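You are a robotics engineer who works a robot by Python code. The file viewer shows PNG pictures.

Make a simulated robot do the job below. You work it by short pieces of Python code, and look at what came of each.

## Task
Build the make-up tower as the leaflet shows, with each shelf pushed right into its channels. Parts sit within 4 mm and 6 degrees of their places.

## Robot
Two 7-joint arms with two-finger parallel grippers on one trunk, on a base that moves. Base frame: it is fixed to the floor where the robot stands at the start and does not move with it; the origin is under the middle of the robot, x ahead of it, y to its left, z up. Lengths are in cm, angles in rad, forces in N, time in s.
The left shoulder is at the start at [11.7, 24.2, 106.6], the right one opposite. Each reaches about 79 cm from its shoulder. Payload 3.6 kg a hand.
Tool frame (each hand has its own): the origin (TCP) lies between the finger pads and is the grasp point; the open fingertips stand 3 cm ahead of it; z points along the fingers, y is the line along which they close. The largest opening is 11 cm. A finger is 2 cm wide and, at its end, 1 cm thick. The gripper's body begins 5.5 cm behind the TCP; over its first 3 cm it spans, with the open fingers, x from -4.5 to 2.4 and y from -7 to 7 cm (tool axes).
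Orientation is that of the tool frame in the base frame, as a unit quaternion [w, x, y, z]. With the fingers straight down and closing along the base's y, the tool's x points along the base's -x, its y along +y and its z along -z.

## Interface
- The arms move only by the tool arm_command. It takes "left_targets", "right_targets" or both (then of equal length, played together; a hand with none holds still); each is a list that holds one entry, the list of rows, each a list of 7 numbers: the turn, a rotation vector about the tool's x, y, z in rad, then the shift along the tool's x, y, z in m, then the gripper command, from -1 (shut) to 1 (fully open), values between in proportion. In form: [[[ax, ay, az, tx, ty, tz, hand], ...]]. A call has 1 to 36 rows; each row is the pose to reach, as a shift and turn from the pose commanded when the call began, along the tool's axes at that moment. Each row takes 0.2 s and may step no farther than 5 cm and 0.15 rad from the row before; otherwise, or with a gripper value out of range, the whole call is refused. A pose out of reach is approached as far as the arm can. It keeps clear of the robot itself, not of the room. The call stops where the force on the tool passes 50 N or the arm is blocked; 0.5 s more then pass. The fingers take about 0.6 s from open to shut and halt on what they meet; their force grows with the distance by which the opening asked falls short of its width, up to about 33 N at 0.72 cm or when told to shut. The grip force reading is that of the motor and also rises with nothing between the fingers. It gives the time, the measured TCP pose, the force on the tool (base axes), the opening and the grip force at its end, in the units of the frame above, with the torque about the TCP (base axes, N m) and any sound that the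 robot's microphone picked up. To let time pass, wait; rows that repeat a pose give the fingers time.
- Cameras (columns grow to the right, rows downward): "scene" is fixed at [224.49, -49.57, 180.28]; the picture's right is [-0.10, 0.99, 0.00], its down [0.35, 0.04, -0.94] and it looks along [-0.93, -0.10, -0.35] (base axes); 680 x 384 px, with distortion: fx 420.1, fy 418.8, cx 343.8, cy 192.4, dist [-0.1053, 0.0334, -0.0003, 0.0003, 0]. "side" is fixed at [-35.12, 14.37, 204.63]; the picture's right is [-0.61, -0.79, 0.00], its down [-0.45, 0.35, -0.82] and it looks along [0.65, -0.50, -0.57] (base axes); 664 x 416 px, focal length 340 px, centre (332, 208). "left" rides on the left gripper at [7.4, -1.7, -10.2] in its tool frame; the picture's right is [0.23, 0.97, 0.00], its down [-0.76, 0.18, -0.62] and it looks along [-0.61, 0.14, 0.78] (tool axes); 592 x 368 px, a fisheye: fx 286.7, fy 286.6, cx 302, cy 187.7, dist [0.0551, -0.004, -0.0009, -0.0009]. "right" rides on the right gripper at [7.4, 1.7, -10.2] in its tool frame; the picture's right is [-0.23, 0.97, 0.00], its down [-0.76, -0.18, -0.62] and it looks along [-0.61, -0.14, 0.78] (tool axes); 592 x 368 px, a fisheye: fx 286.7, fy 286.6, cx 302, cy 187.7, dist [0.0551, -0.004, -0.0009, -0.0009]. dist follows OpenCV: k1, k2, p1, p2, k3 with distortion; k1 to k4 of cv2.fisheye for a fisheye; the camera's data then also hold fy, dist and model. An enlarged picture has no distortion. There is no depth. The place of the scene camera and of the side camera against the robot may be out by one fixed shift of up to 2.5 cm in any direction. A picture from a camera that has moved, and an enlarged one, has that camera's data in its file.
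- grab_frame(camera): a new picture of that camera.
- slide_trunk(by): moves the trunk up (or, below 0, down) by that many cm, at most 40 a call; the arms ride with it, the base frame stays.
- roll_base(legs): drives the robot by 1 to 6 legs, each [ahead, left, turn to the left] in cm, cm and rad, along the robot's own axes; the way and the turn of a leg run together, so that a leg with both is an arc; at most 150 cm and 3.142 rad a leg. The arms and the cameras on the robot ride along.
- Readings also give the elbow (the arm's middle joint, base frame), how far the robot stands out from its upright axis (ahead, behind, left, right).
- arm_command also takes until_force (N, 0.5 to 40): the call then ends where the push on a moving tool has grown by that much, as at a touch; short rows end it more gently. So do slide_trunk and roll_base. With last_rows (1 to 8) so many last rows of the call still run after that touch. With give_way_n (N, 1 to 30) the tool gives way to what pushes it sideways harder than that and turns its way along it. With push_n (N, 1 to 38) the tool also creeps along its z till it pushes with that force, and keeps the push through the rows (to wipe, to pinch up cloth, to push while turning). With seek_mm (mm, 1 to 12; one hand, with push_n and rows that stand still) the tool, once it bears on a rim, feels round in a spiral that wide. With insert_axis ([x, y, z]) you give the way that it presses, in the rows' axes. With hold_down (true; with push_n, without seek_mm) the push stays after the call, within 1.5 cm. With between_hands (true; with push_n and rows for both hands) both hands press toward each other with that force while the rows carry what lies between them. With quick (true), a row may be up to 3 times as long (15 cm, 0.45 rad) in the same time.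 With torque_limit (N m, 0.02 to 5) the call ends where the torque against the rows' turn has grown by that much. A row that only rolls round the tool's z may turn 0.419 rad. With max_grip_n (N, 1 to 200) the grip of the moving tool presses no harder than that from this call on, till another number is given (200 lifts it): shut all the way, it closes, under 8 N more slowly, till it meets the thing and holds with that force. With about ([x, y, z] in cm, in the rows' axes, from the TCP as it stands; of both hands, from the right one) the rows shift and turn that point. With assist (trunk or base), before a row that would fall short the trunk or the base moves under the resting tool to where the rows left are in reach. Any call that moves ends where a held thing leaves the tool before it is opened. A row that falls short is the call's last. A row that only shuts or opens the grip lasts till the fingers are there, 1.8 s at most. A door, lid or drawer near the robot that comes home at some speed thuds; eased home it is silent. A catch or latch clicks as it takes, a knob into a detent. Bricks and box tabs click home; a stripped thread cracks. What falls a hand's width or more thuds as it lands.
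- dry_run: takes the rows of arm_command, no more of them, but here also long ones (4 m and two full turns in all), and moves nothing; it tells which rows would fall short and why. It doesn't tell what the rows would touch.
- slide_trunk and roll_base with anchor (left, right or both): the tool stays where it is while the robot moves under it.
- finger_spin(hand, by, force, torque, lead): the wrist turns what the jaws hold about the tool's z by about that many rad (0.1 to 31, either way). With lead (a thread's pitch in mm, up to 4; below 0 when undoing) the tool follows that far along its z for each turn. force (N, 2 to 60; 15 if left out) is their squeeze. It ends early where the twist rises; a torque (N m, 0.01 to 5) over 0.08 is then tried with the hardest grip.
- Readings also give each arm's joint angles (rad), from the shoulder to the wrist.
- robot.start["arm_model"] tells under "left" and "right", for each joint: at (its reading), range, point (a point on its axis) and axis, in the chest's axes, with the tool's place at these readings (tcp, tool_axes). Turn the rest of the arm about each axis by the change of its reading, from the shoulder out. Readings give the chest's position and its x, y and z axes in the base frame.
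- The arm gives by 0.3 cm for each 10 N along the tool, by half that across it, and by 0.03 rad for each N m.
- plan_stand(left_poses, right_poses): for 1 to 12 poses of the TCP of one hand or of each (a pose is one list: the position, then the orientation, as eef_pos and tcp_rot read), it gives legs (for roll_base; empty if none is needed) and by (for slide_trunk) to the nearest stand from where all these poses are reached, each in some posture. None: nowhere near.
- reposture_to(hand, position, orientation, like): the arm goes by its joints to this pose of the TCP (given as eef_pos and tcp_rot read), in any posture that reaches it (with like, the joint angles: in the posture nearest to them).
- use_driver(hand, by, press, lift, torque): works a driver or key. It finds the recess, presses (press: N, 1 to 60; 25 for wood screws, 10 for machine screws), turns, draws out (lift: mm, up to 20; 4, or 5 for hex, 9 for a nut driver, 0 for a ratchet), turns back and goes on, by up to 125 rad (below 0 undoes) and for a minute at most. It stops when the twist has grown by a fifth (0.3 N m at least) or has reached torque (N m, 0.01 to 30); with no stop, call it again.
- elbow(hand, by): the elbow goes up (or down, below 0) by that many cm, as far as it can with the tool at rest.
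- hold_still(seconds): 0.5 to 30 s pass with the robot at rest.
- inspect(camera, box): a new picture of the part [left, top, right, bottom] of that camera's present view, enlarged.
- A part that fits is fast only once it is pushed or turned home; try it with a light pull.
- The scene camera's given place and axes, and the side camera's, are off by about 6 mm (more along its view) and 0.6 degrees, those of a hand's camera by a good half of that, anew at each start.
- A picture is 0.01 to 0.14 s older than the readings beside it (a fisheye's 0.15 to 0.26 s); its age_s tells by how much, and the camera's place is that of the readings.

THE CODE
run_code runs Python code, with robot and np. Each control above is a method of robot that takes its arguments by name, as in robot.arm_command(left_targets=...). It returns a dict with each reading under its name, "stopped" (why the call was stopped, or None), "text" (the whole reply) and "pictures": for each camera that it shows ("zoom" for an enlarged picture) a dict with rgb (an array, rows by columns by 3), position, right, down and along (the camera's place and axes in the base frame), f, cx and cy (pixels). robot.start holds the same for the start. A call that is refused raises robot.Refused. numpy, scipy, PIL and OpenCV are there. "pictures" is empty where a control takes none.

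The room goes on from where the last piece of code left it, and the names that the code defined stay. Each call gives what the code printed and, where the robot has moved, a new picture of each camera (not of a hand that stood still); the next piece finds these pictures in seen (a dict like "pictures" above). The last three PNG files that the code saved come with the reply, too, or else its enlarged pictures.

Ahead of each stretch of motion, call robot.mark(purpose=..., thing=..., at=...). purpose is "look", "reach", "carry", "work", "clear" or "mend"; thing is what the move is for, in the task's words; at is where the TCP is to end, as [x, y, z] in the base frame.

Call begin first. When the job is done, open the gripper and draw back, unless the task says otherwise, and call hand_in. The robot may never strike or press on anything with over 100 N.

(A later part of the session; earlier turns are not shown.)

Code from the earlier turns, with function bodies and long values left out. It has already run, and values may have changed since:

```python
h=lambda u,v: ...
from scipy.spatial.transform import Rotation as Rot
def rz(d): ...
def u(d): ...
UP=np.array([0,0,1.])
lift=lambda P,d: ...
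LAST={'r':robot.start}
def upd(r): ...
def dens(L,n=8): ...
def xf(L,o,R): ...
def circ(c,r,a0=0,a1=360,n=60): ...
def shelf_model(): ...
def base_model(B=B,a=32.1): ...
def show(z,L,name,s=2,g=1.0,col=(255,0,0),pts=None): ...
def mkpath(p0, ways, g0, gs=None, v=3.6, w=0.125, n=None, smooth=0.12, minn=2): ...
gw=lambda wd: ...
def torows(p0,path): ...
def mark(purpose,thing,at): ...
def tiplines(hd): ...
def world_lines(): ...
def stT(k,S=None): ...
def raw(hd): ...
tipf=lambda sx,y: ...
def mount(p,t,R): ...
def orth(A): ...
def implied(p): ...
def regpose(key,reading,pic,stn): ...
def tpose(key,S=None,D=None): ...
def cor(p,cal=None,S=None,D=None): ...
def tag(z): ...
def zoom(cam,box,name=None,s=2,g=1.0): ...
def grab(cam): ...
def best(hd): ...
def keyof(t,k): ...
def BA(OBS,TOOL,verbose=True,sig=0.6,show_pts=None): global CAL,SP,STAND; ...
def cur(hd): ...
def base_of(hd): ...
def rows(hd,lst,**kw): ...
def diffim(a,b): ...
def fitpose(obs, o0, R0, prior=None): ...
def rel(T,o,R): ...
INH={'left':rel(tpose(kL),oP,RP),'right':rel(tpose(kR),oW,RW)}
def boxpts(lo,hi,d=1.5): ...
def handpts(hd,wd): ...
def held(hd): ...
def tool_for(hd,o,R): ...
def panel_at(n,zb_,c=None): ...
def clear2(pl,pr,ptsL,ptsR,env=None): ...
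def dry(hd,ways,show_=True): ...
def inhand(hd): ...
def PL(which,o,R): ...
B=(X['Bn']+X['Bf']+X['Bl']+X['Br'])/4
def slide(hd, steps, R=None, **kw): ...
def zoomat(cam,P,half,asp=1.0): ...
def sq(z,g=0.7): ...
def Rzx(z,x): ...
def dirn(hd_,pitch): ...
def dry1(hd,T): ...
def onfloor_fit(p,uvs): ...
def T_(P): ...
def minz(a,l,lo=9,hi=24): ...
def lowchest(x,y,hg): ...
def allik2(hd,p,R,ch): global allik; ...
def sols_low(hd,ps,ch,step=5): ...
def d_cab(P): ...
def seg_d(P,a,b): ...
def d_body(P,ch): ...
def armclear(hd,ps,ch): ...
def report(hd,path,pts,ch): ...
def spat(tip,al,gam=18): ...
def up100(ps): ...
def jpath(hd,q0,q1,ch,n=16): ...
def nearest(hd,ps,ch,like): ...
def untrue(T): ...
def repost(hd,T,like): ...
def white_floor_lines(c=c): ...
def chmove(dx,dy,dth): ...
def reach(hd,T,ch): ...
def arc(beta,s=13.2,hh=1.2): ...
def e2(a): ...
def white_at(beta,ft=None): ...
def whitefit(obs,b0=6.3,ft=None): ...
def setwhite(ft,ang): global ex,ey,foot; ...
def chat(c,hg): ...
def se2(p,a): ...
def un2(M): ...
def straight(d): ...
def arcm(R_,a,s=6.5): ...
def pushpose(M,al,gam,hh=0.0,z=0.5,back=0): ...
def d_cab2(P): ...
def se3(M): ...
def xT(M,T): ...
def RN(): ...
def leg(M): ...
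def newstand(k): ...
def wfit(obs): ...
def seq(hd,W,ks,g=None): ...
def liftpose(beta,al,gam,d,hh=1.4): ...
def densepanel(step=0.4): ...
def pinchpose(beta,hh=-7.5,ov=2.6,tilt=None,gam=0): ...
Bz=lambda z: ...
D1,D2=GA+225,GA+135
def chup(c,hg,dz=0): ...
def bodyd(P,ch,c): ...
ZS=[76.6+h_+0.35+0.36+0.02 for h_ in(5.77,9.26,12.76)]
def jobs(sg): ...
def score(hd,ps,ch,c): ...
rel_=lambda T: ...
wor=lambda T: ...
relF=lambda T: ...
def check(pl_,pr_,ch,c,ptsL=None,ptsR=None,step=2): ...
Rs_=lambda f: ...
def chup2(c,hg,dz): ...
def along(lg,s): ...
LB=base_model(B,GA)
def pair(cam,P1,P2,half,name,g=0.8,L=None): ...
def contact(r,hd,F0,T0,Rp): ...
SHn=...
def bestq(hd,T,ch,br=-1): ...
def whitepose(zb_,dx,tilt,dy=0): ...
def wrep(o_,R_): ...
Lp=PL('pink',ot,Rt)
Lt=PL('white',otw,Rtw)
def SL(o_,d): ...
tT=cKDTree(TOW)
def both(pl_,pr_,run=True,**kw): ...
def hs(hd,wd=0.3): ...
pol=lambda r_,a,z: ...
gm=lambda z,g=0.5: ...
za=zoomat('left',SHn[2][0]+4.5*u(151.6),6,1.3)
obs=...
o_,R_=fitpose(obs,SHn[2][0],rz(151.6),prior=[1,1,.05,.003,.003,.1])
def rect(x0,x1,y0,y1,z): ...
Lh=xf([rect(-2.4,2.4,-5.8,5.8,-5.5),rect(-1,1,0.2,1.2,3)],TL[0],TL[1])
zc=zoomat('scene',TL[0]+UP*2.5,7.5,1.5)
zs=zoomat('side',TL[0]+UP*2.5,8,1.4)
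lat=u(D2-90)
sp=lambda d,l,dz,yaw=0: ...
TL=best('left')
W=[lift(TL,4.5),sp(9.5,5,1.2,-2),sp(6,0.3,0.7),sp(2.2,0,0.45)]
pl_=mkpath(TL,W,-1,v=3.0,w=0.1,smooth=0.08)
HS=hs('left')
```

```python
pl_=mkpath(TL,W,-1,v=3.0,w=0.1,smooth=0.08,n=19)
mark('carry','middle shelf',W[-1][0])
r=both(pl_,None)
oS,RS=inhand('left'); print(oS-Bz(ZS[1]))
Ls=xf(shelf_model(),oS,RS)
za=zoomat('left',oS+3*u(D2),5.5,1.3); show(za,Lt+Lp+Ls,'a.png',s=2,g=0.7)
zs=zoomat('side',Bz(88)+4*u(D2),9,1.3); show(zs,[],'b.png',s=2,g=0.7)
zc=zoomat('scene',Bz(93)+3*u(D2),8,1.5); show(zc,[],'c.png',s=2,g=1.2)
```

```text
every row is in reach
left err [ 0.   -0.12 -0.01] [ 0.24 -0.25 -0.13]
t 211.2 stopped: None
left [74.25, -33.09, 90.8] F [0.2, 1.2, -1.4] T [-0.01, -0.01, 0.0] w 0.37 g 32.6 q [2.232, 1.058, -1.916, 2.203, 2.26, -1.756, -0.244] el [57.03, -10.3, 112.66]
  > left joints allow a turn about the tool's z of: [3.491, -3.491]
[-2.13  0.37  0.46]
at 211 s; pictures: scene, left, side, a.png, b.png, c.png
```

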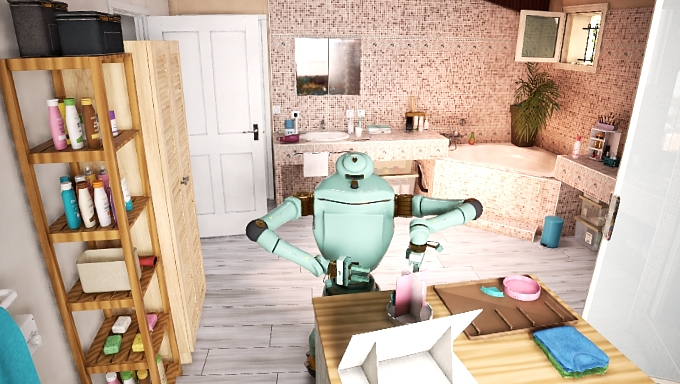

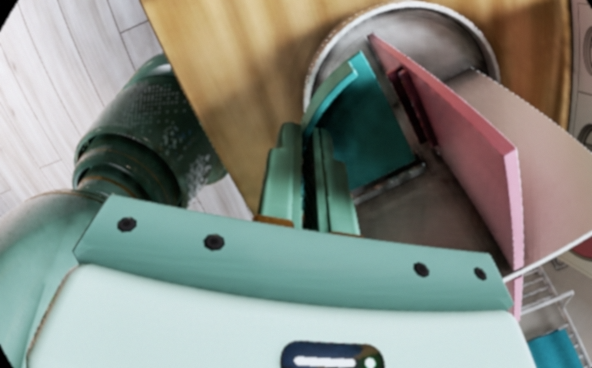

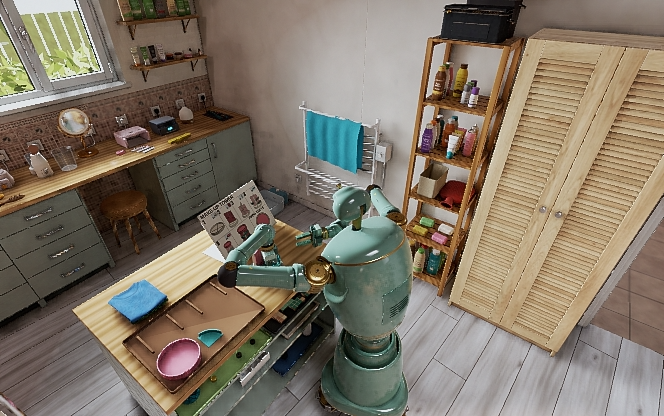

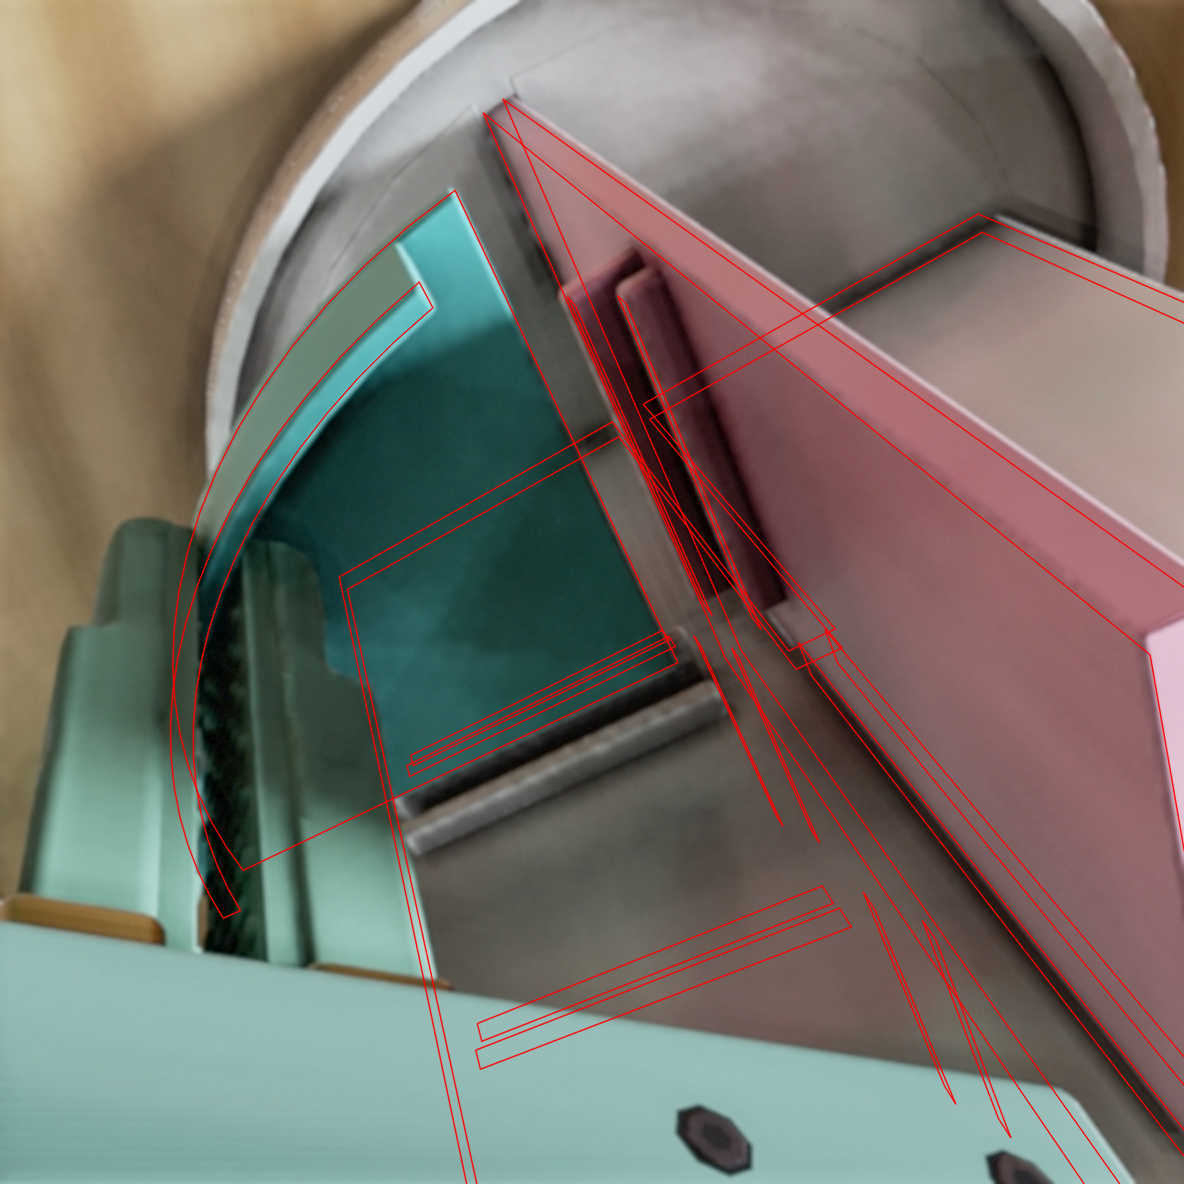

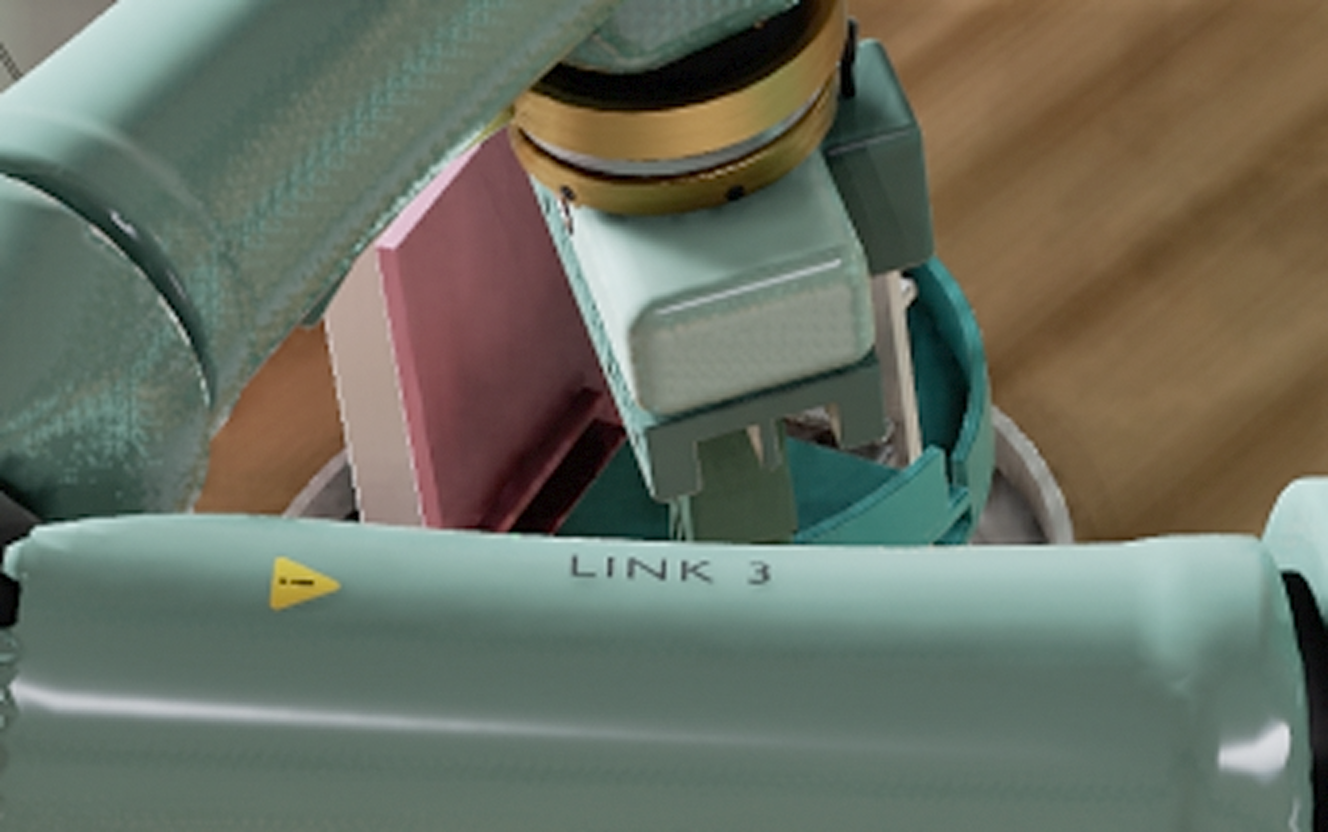

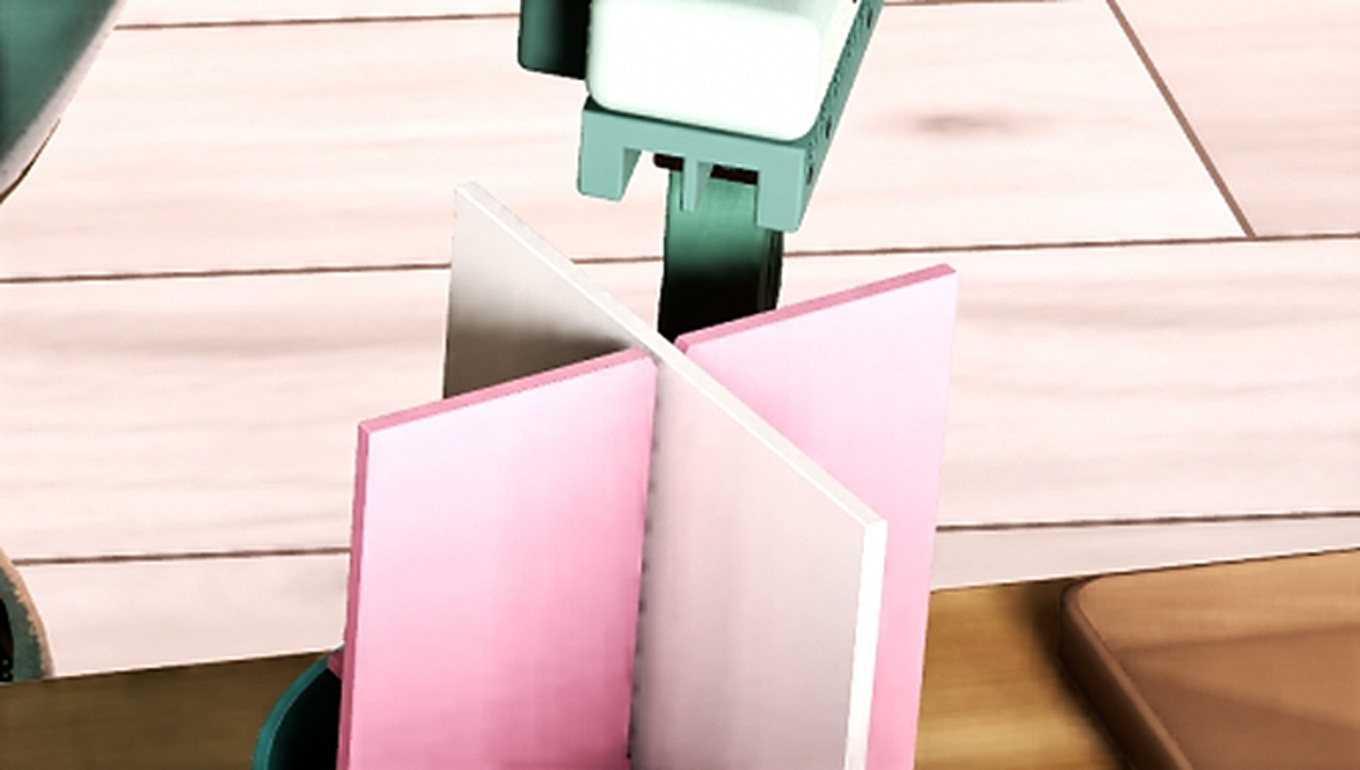

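```python
def ribs(D,zs,c=None):
    c=B if c is None else c; L=[]
    for s_ in(1,-1):
        w=u(D+45*s_); n=u(D-45*s_)
        for pr,z0 in((0.95,zs-0.38-0.35),(0.53,zs+0.07)):
            P=lambda a,b,z:np.r_[c[:2],z]+w*a+n*(0.21+b)
            L.append(np.array([P(1.6,pr,z0),P(6.9,pr,z0),P(6.9,pr,z0+.35),P(1.6,pr,z0+.35),P(1.6,pr,z0)]))
            L.append(np.array([P(1.6,pr,z0+.35),P(1.6,0,z0+.35),P(6.9,0,z0+.35),P(6.9,pr,z0+.35)]))
    return [dens(l,4) for l in L]
za=zoomat('left',oS+2*u(D2),3.8,1.3); show(za,ribs(D2,ZS[1])+Ls,'a.png',s=2,g=0.5); show(za,[],'b.png',s=2,g=0.5)
r=upd(robot.hold_still(seconds=0.5)) if False else None
print(LAST['r']['left_wrist_force'])
```

```text
[0.2, 1.2, -1.4]
at 211 s; pictures: a.png, b.png
```

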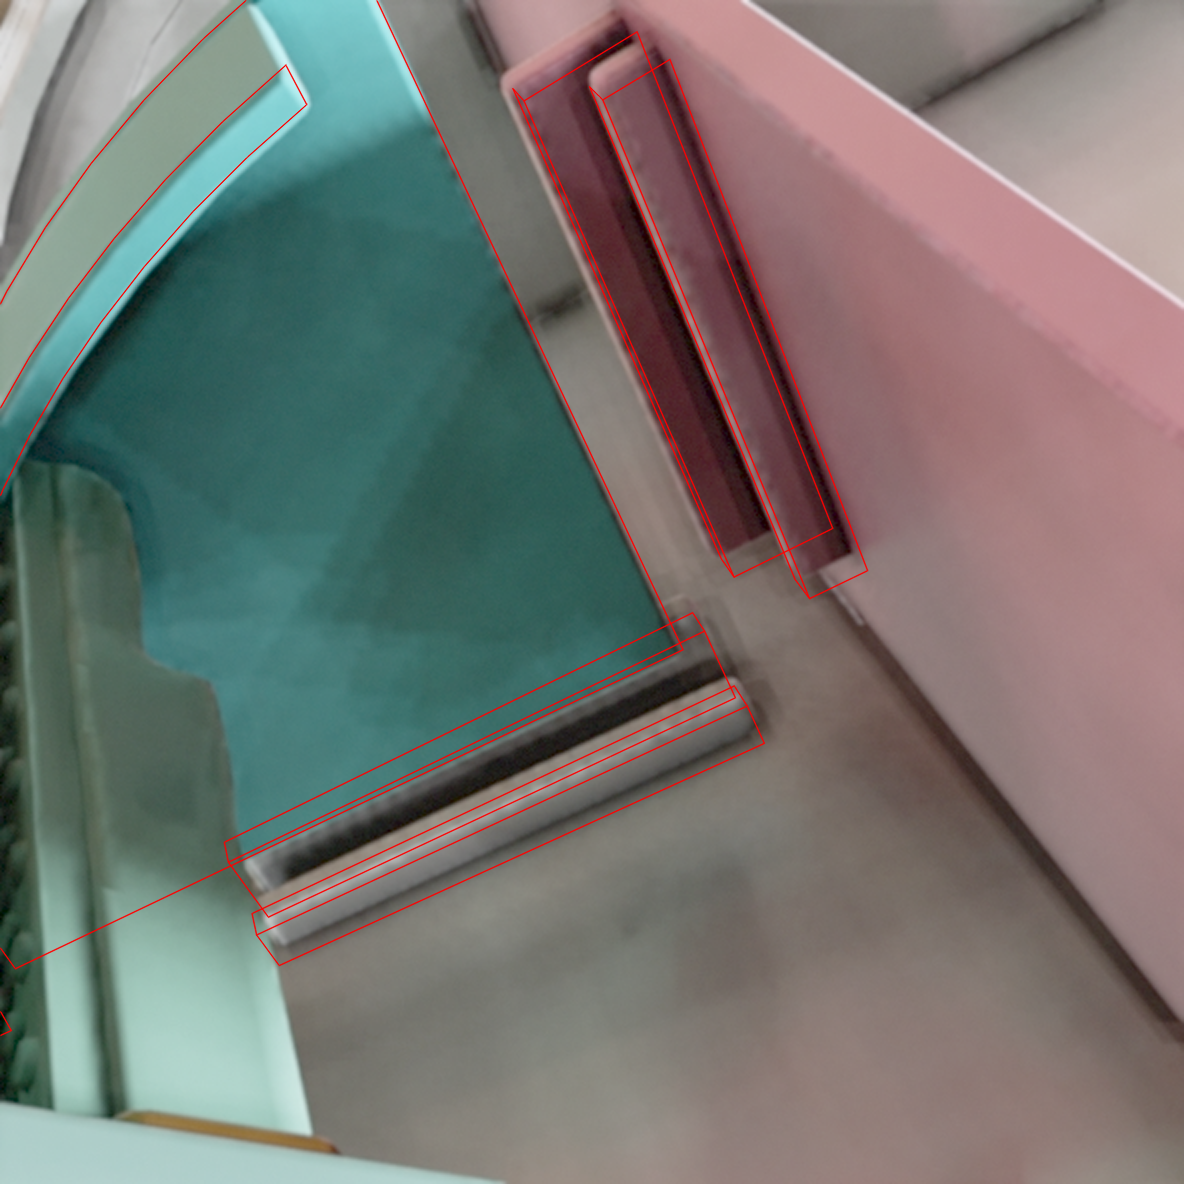

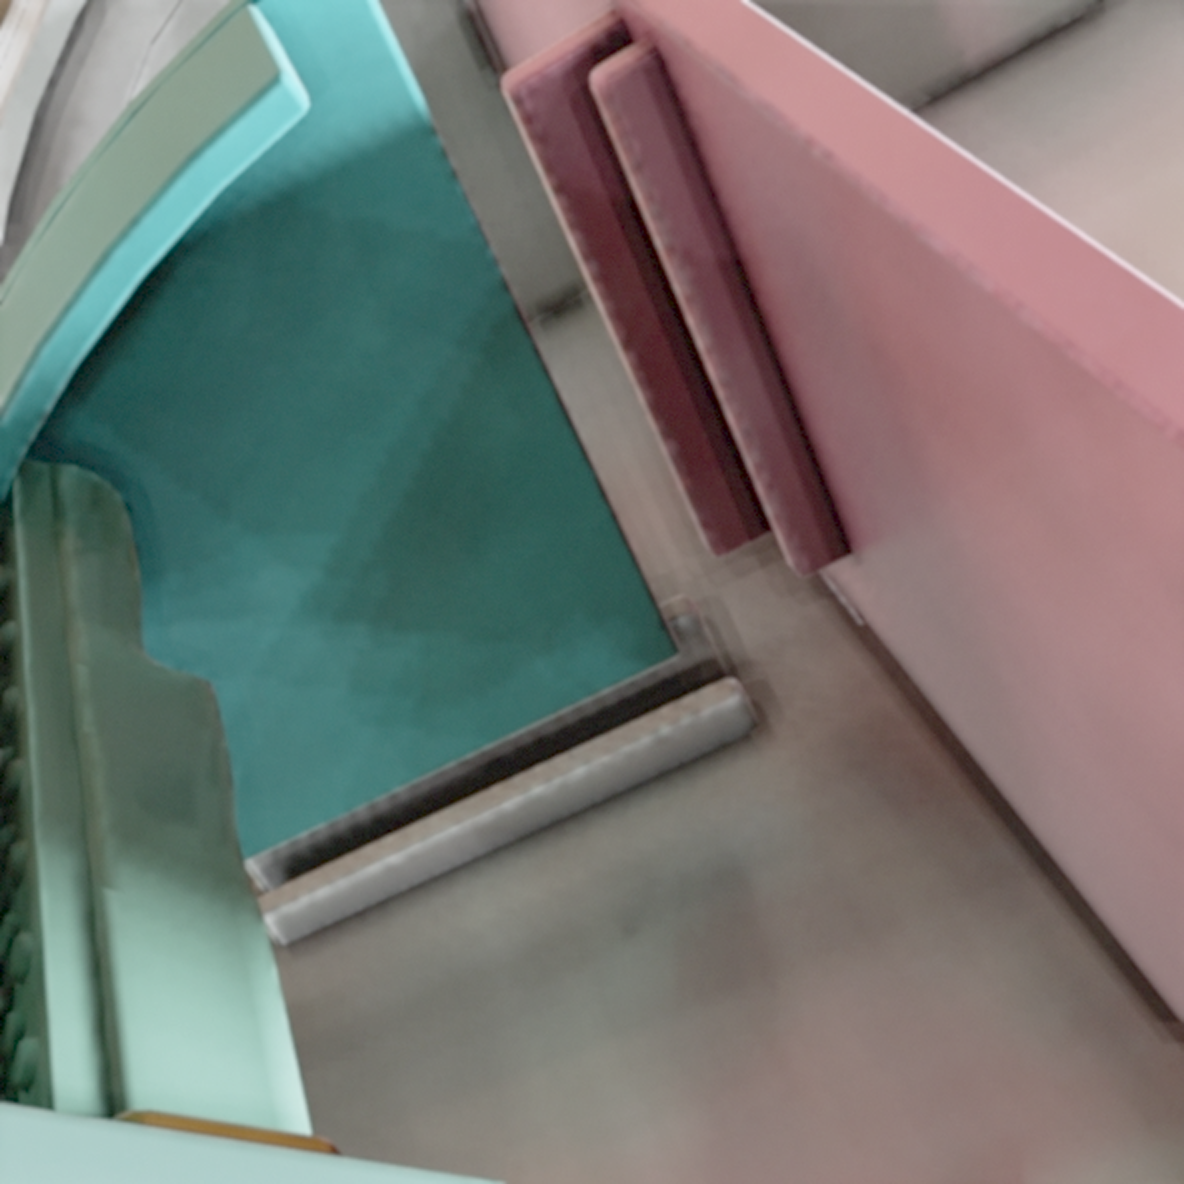

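```python
zw=zoom('left',[330,0,592,320]); show(zw,Lt+Lp+ribs(D2,ZS[1]),'a.png',s=2,g=0.6); print(zw['rgb'].shape)
```

```text
(592, 592, 3)
at 211 s; pictures: a.png
```

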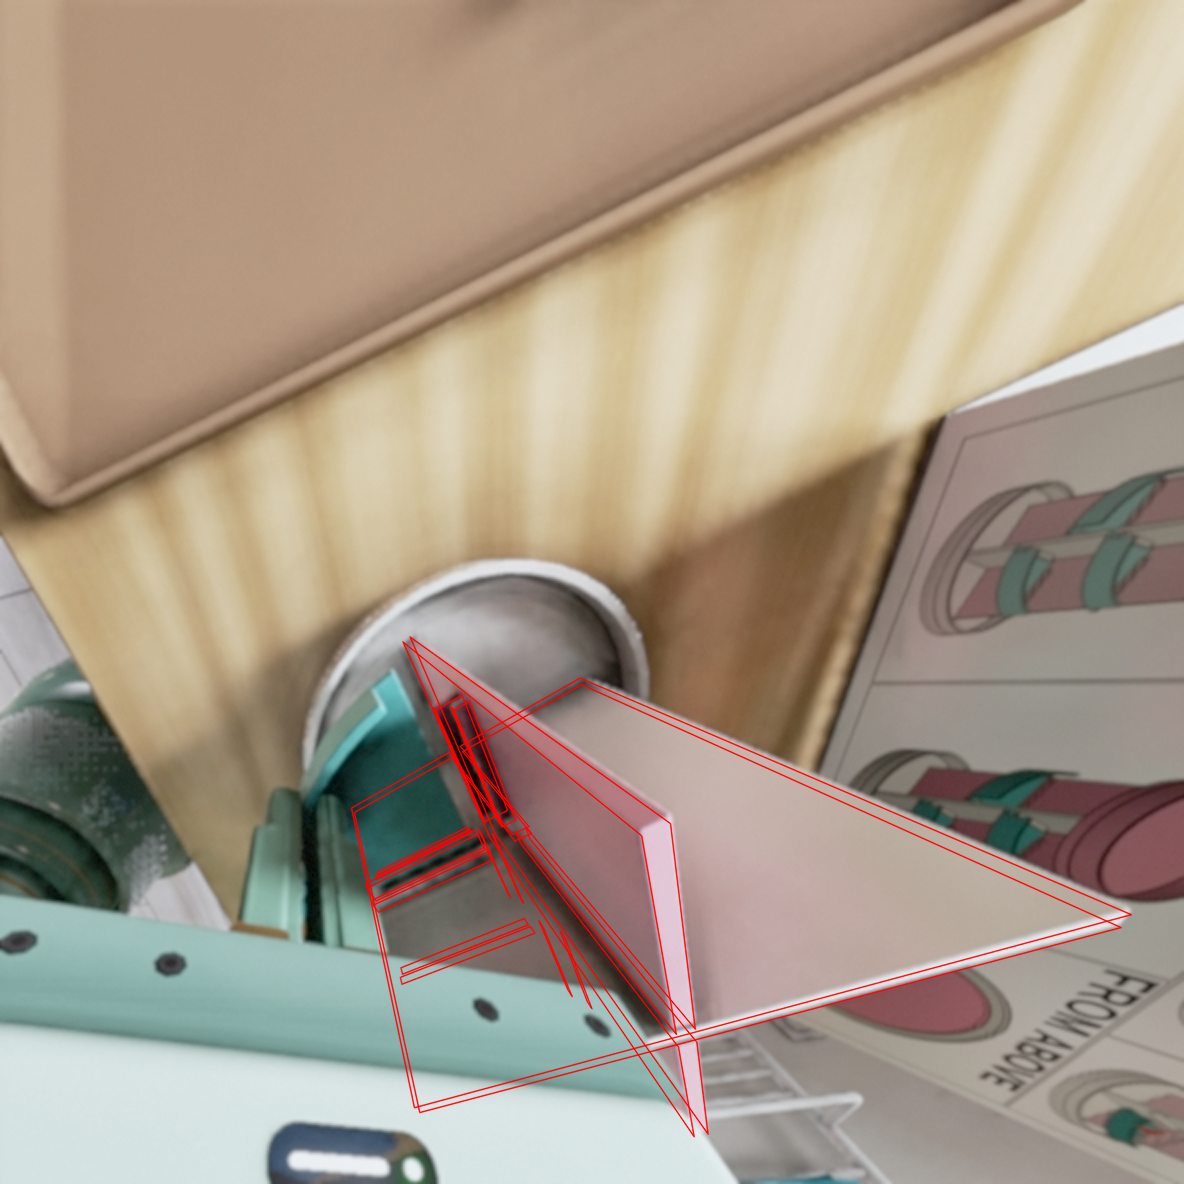

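```python
wp=u(D2-45); np_=u(D2+45)
Pp=lambda a,b,z:wp*a+np_*b+UP*z   # along pink half, along white half
zs=ZS[1]
obs=[(za,h(803,576),Pp(1.6,.74,zs+.42)),(za,h(852,551),Pp(1.6,.21,zs+.42)),(za,h(598,82),Pp(6.9,.74,zs+.42)),(za,h(657,46),Pp(6.9,.21,zs+.42)),
(za,h(510,84),Pp(6.9,1.16,zs-.38)),(za,h(722,557),Pp(1.6,1.16,zs-.38)),(za,h(745,696),Pp(.74,1.6,zs+.42)),(za,h(756,727),Pp(.21,1.6,zs+.42)),(za,h(268,919),Pp(.74,6.9,zs+.42)),(za,h(286,946),Pp(.21,6.9,zs+.42)),
(zw,h(640,826),Pp(7.14,.21,95.55)),(zw,h(668,814),Pp(7.14,-.21,95.55)),(zw,h(1131,909),Pp(.21,-7.14,95.55))]
obs=[(a,b,c-UP*zs) for a,b,c in obs]
oT,RT=fitpose(obs,Bz(zs),np.eye(3),prior=[1,1,1,.004,.004,.05]); print(oT-Bz(zs),np.degrees(Rot.from_matrix(RT).as_rotvec()))
d_=oS-oT; print('out',d_@u(D2),'lat',d_@lat,'z',d_[2],'yaw',np.degrees(Rot.from_matrix(RS@rz(D2).T@RT.T).as_rotvec()))
```

```text
res [ 0.01  0.06  0.11  0.03 -0.02 -0.05  0.05 -0.09  0.06 -0.05  0.07  0.04 -0.04 -0.06  0.03  0.01 -0.21  0.03 -0.16  0.07 -0.05  0.03 -0.    0.01
 -0.01 -0.06]
[-0.1   0.17 -0.01] [ 0.2  -0.03 -0.03]
out 2.025199549899264 lat -0.2624458719469465 z 0.47514299963850704 yaw [ 0.04 -0.22 -0.1 ]
at 211 s; pictures: none, as the robot has not moved
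```

```python
f=-u(D2); e=f*1.08+lat*0.26
st=[e*0.3-UP*0.04,e*0.68-UP*0.12,e*0.93-UP*0.2,e-UP*0.27]+[e-UP*(0.27+0.04*i) for i in range(1,12)]
mark('carry','middle shelf',best('left')[0]+e-UP*0.5)
r=slide('left',st,until_force=1.0)
oS,RS=inhand('left'); print(oS-oT)
Ls=xf(shelf_model(),oS,RS)
za=zoomat('left',oS+2.6*u(D2),4.2,1.3); show(za,ribs(D2,ZS[1],oT)+Ls,'a.png',s=2,g=0.5); show(za,[],'b.png',s=2,g=0.5)
zc=zoomat('scene',Bz(95.5)+2*u(D2),4,1.5); show(zc,[],'c.png',s=2,g=1.2)
```

```text
t 214.2 stopped: stopped in row 13 (left hand): the force on the tool changed by as much as was asked; the commanded pose now lies on the row's line, as far along as the tool got
left [75.26, -33.03, 90.3] F [-0.2, 0.5, -0.5] T [-0.02, 0.05, 0.02] w 0.37 g 32.7 q [2.208, 1.038, -1.913, 2.166, 2.241, -1.744, -0.267] el [57.75, -10.28, 112.36]
  > left joints allow a turn about the tool's z of: [3.491, -3.491]
  > stopped in row 13 (left hand): the force on the tool changed by as much as was asked; the commanded pose now lies on the row's line, as far along as the tool got
moved [ 0.96  0.1  -0.49]
[-1.07  0.31 -0.01]
at 214 s; pictures: scene, left, side, a.png, b.png, c.png
```

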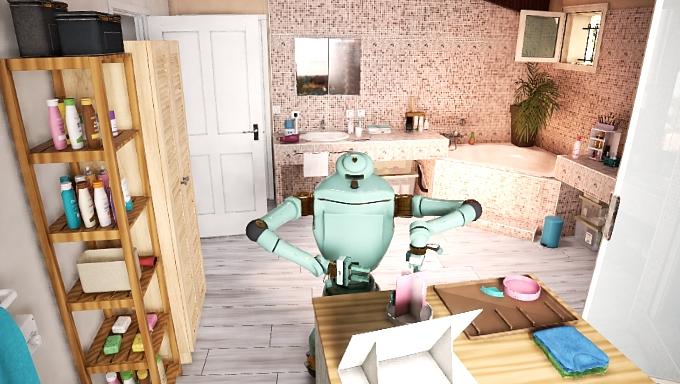

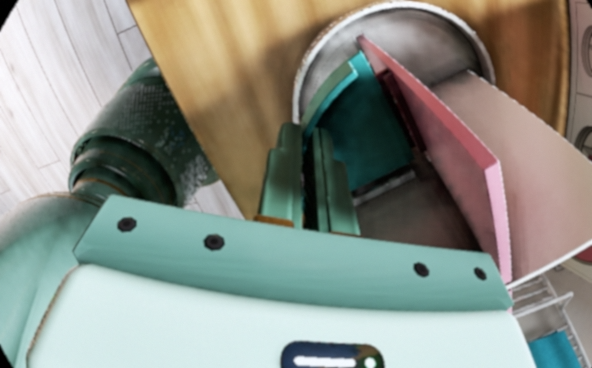

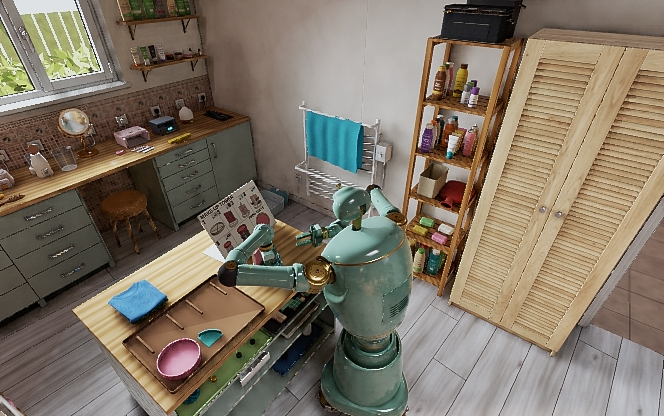

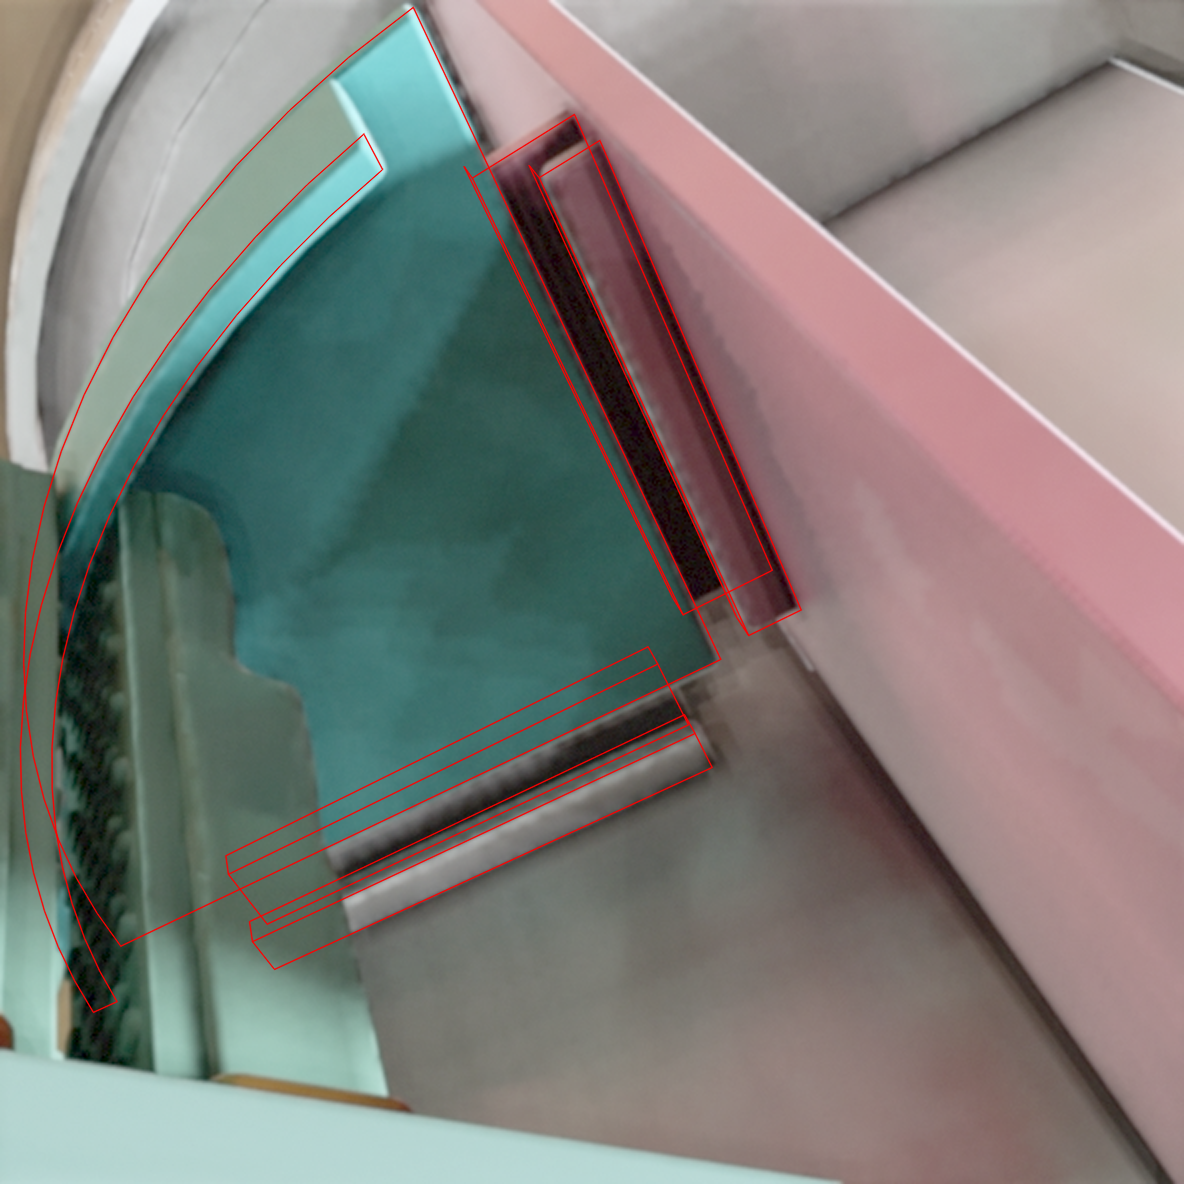

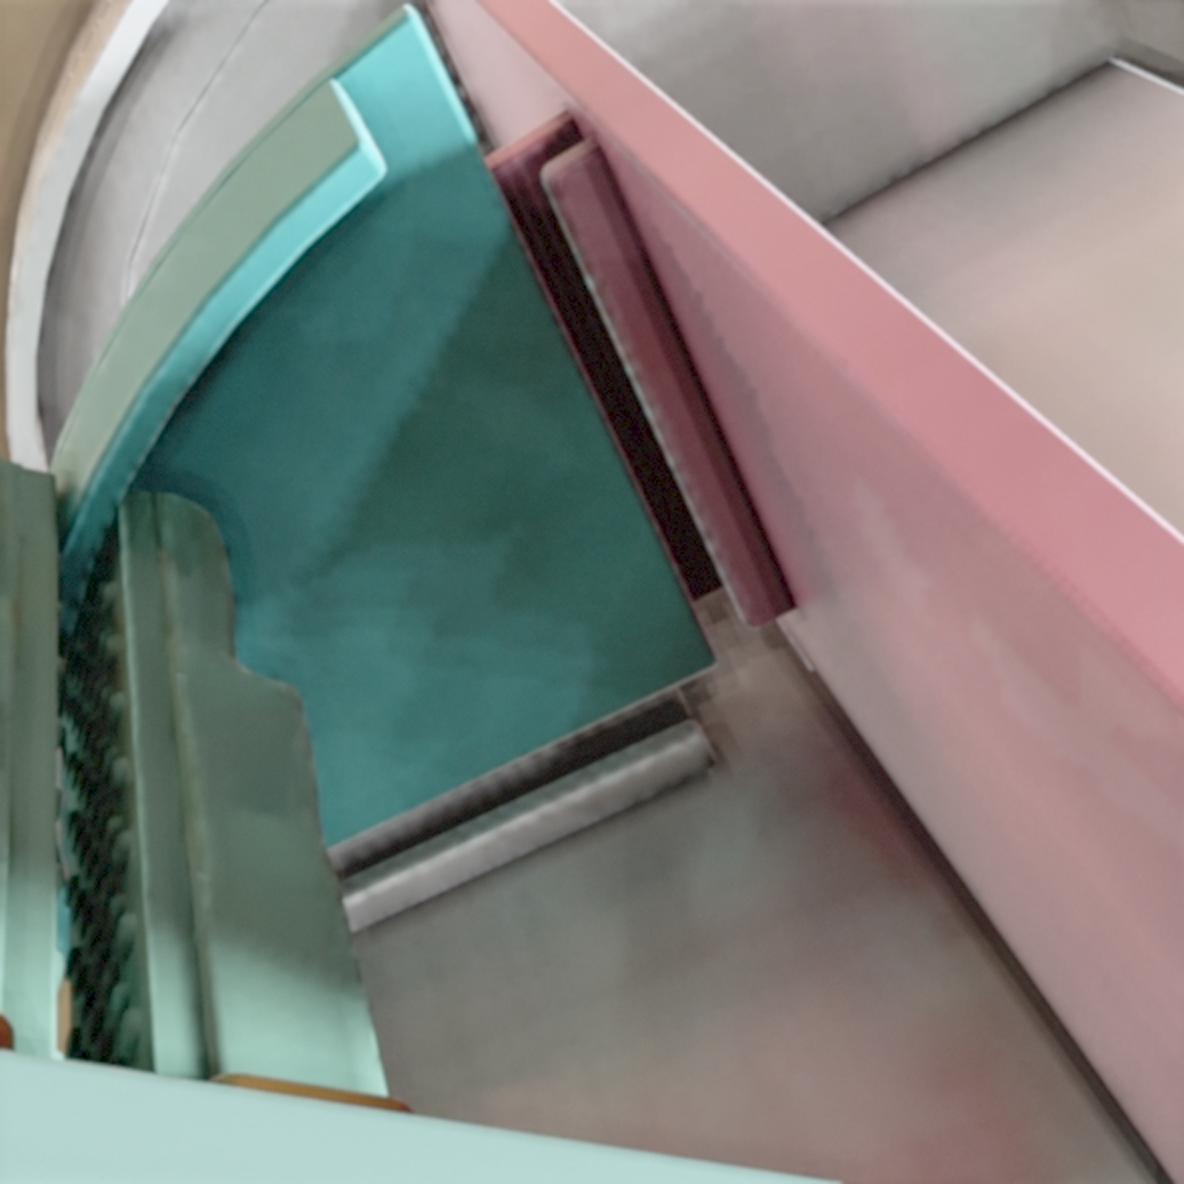

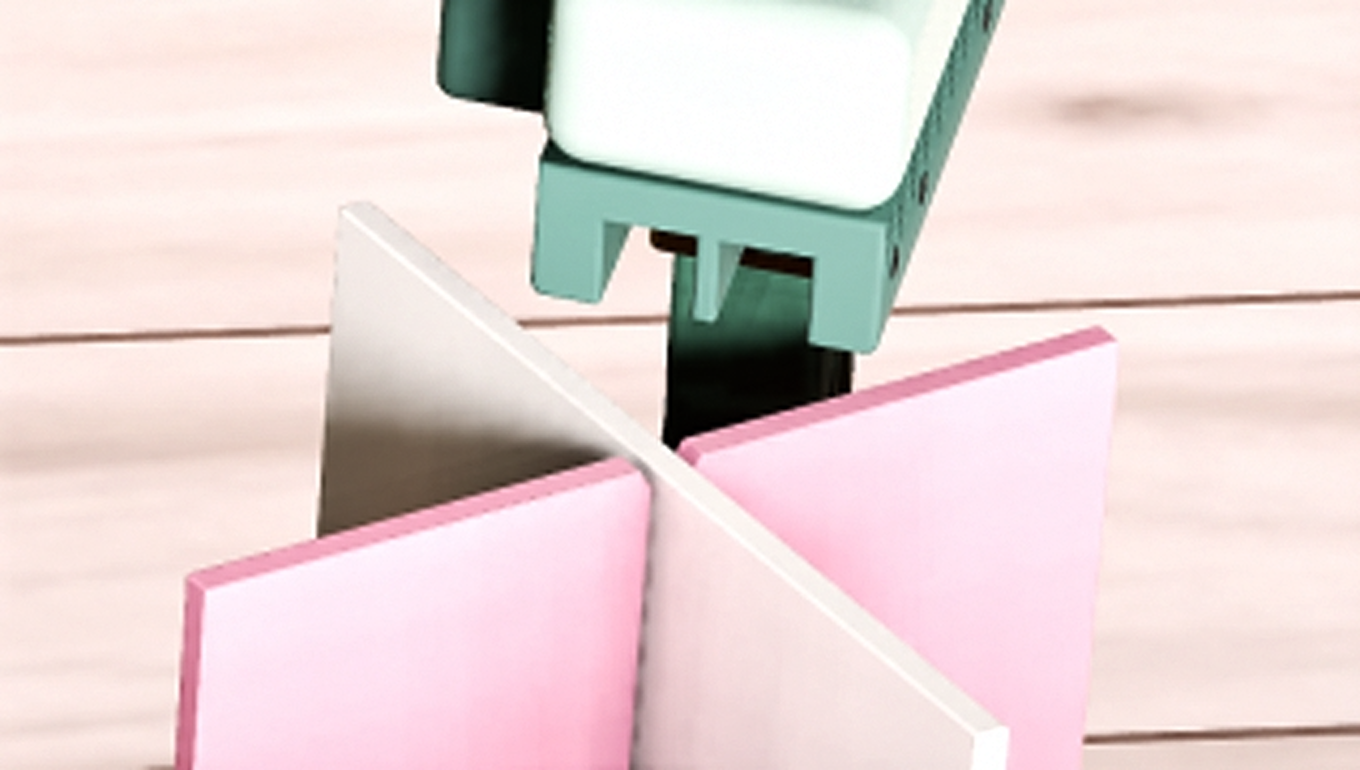

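```python
st=[f*0.09*i-UP*0.04*min(1,i/3) for i in range(1,16)]
mark('work','middle shelf',best('left')[0]+f*1.15)
r=slide('left',st,until_force=1.8)
oS,RS=inhand('left'); print(oS-oT)
Ls=xf(shelf_model(),oS,RS)
za=zoomat('left',oS+3*u(D2),4.5,1.3); show(za,ribs(D2,ZS[1],oT)+Ls,'a.png',s=2,g=0.5); show(za,[],'b.png',s=2,g=0.5)
zc=zoomat('scene',Bz(87),11,1.5); show(zc,Lt+Lp+LB+SL(Bz(ZS[0]),D1),'c.png',s=2,g=1.2)
```

```text
t 217.4 stopped: stopped in row 13 (left hand): the force on the tool changed by as much as was asked; the commanded pose now lies on the row's line, as far along as the tool got
left [76.15, -33.32, 90.14] F [-0.2, 0.2, 2.1] T [-0.08, -0.01, -0.02] w 0.37 g 33.1 q [2.196, 1.018, -1.906, 2.129, 2.241, -1.738, -0.284] el [58.14, -10.63, 112.48]
  > left joints allow a turn about the tool's z of: [3.316, -3.491]
  > stopped in row 13 (left hand): the force on the tool changed by as much as was asked; the commanded pose now lies on the row's line, as far along as the tool got
moved [ 0.91 -0.34 -0.11]
[-0.16 -0.04 -0.11]
at 217 s; pictures: scene, left, side, a.png, b.png, c.png
```

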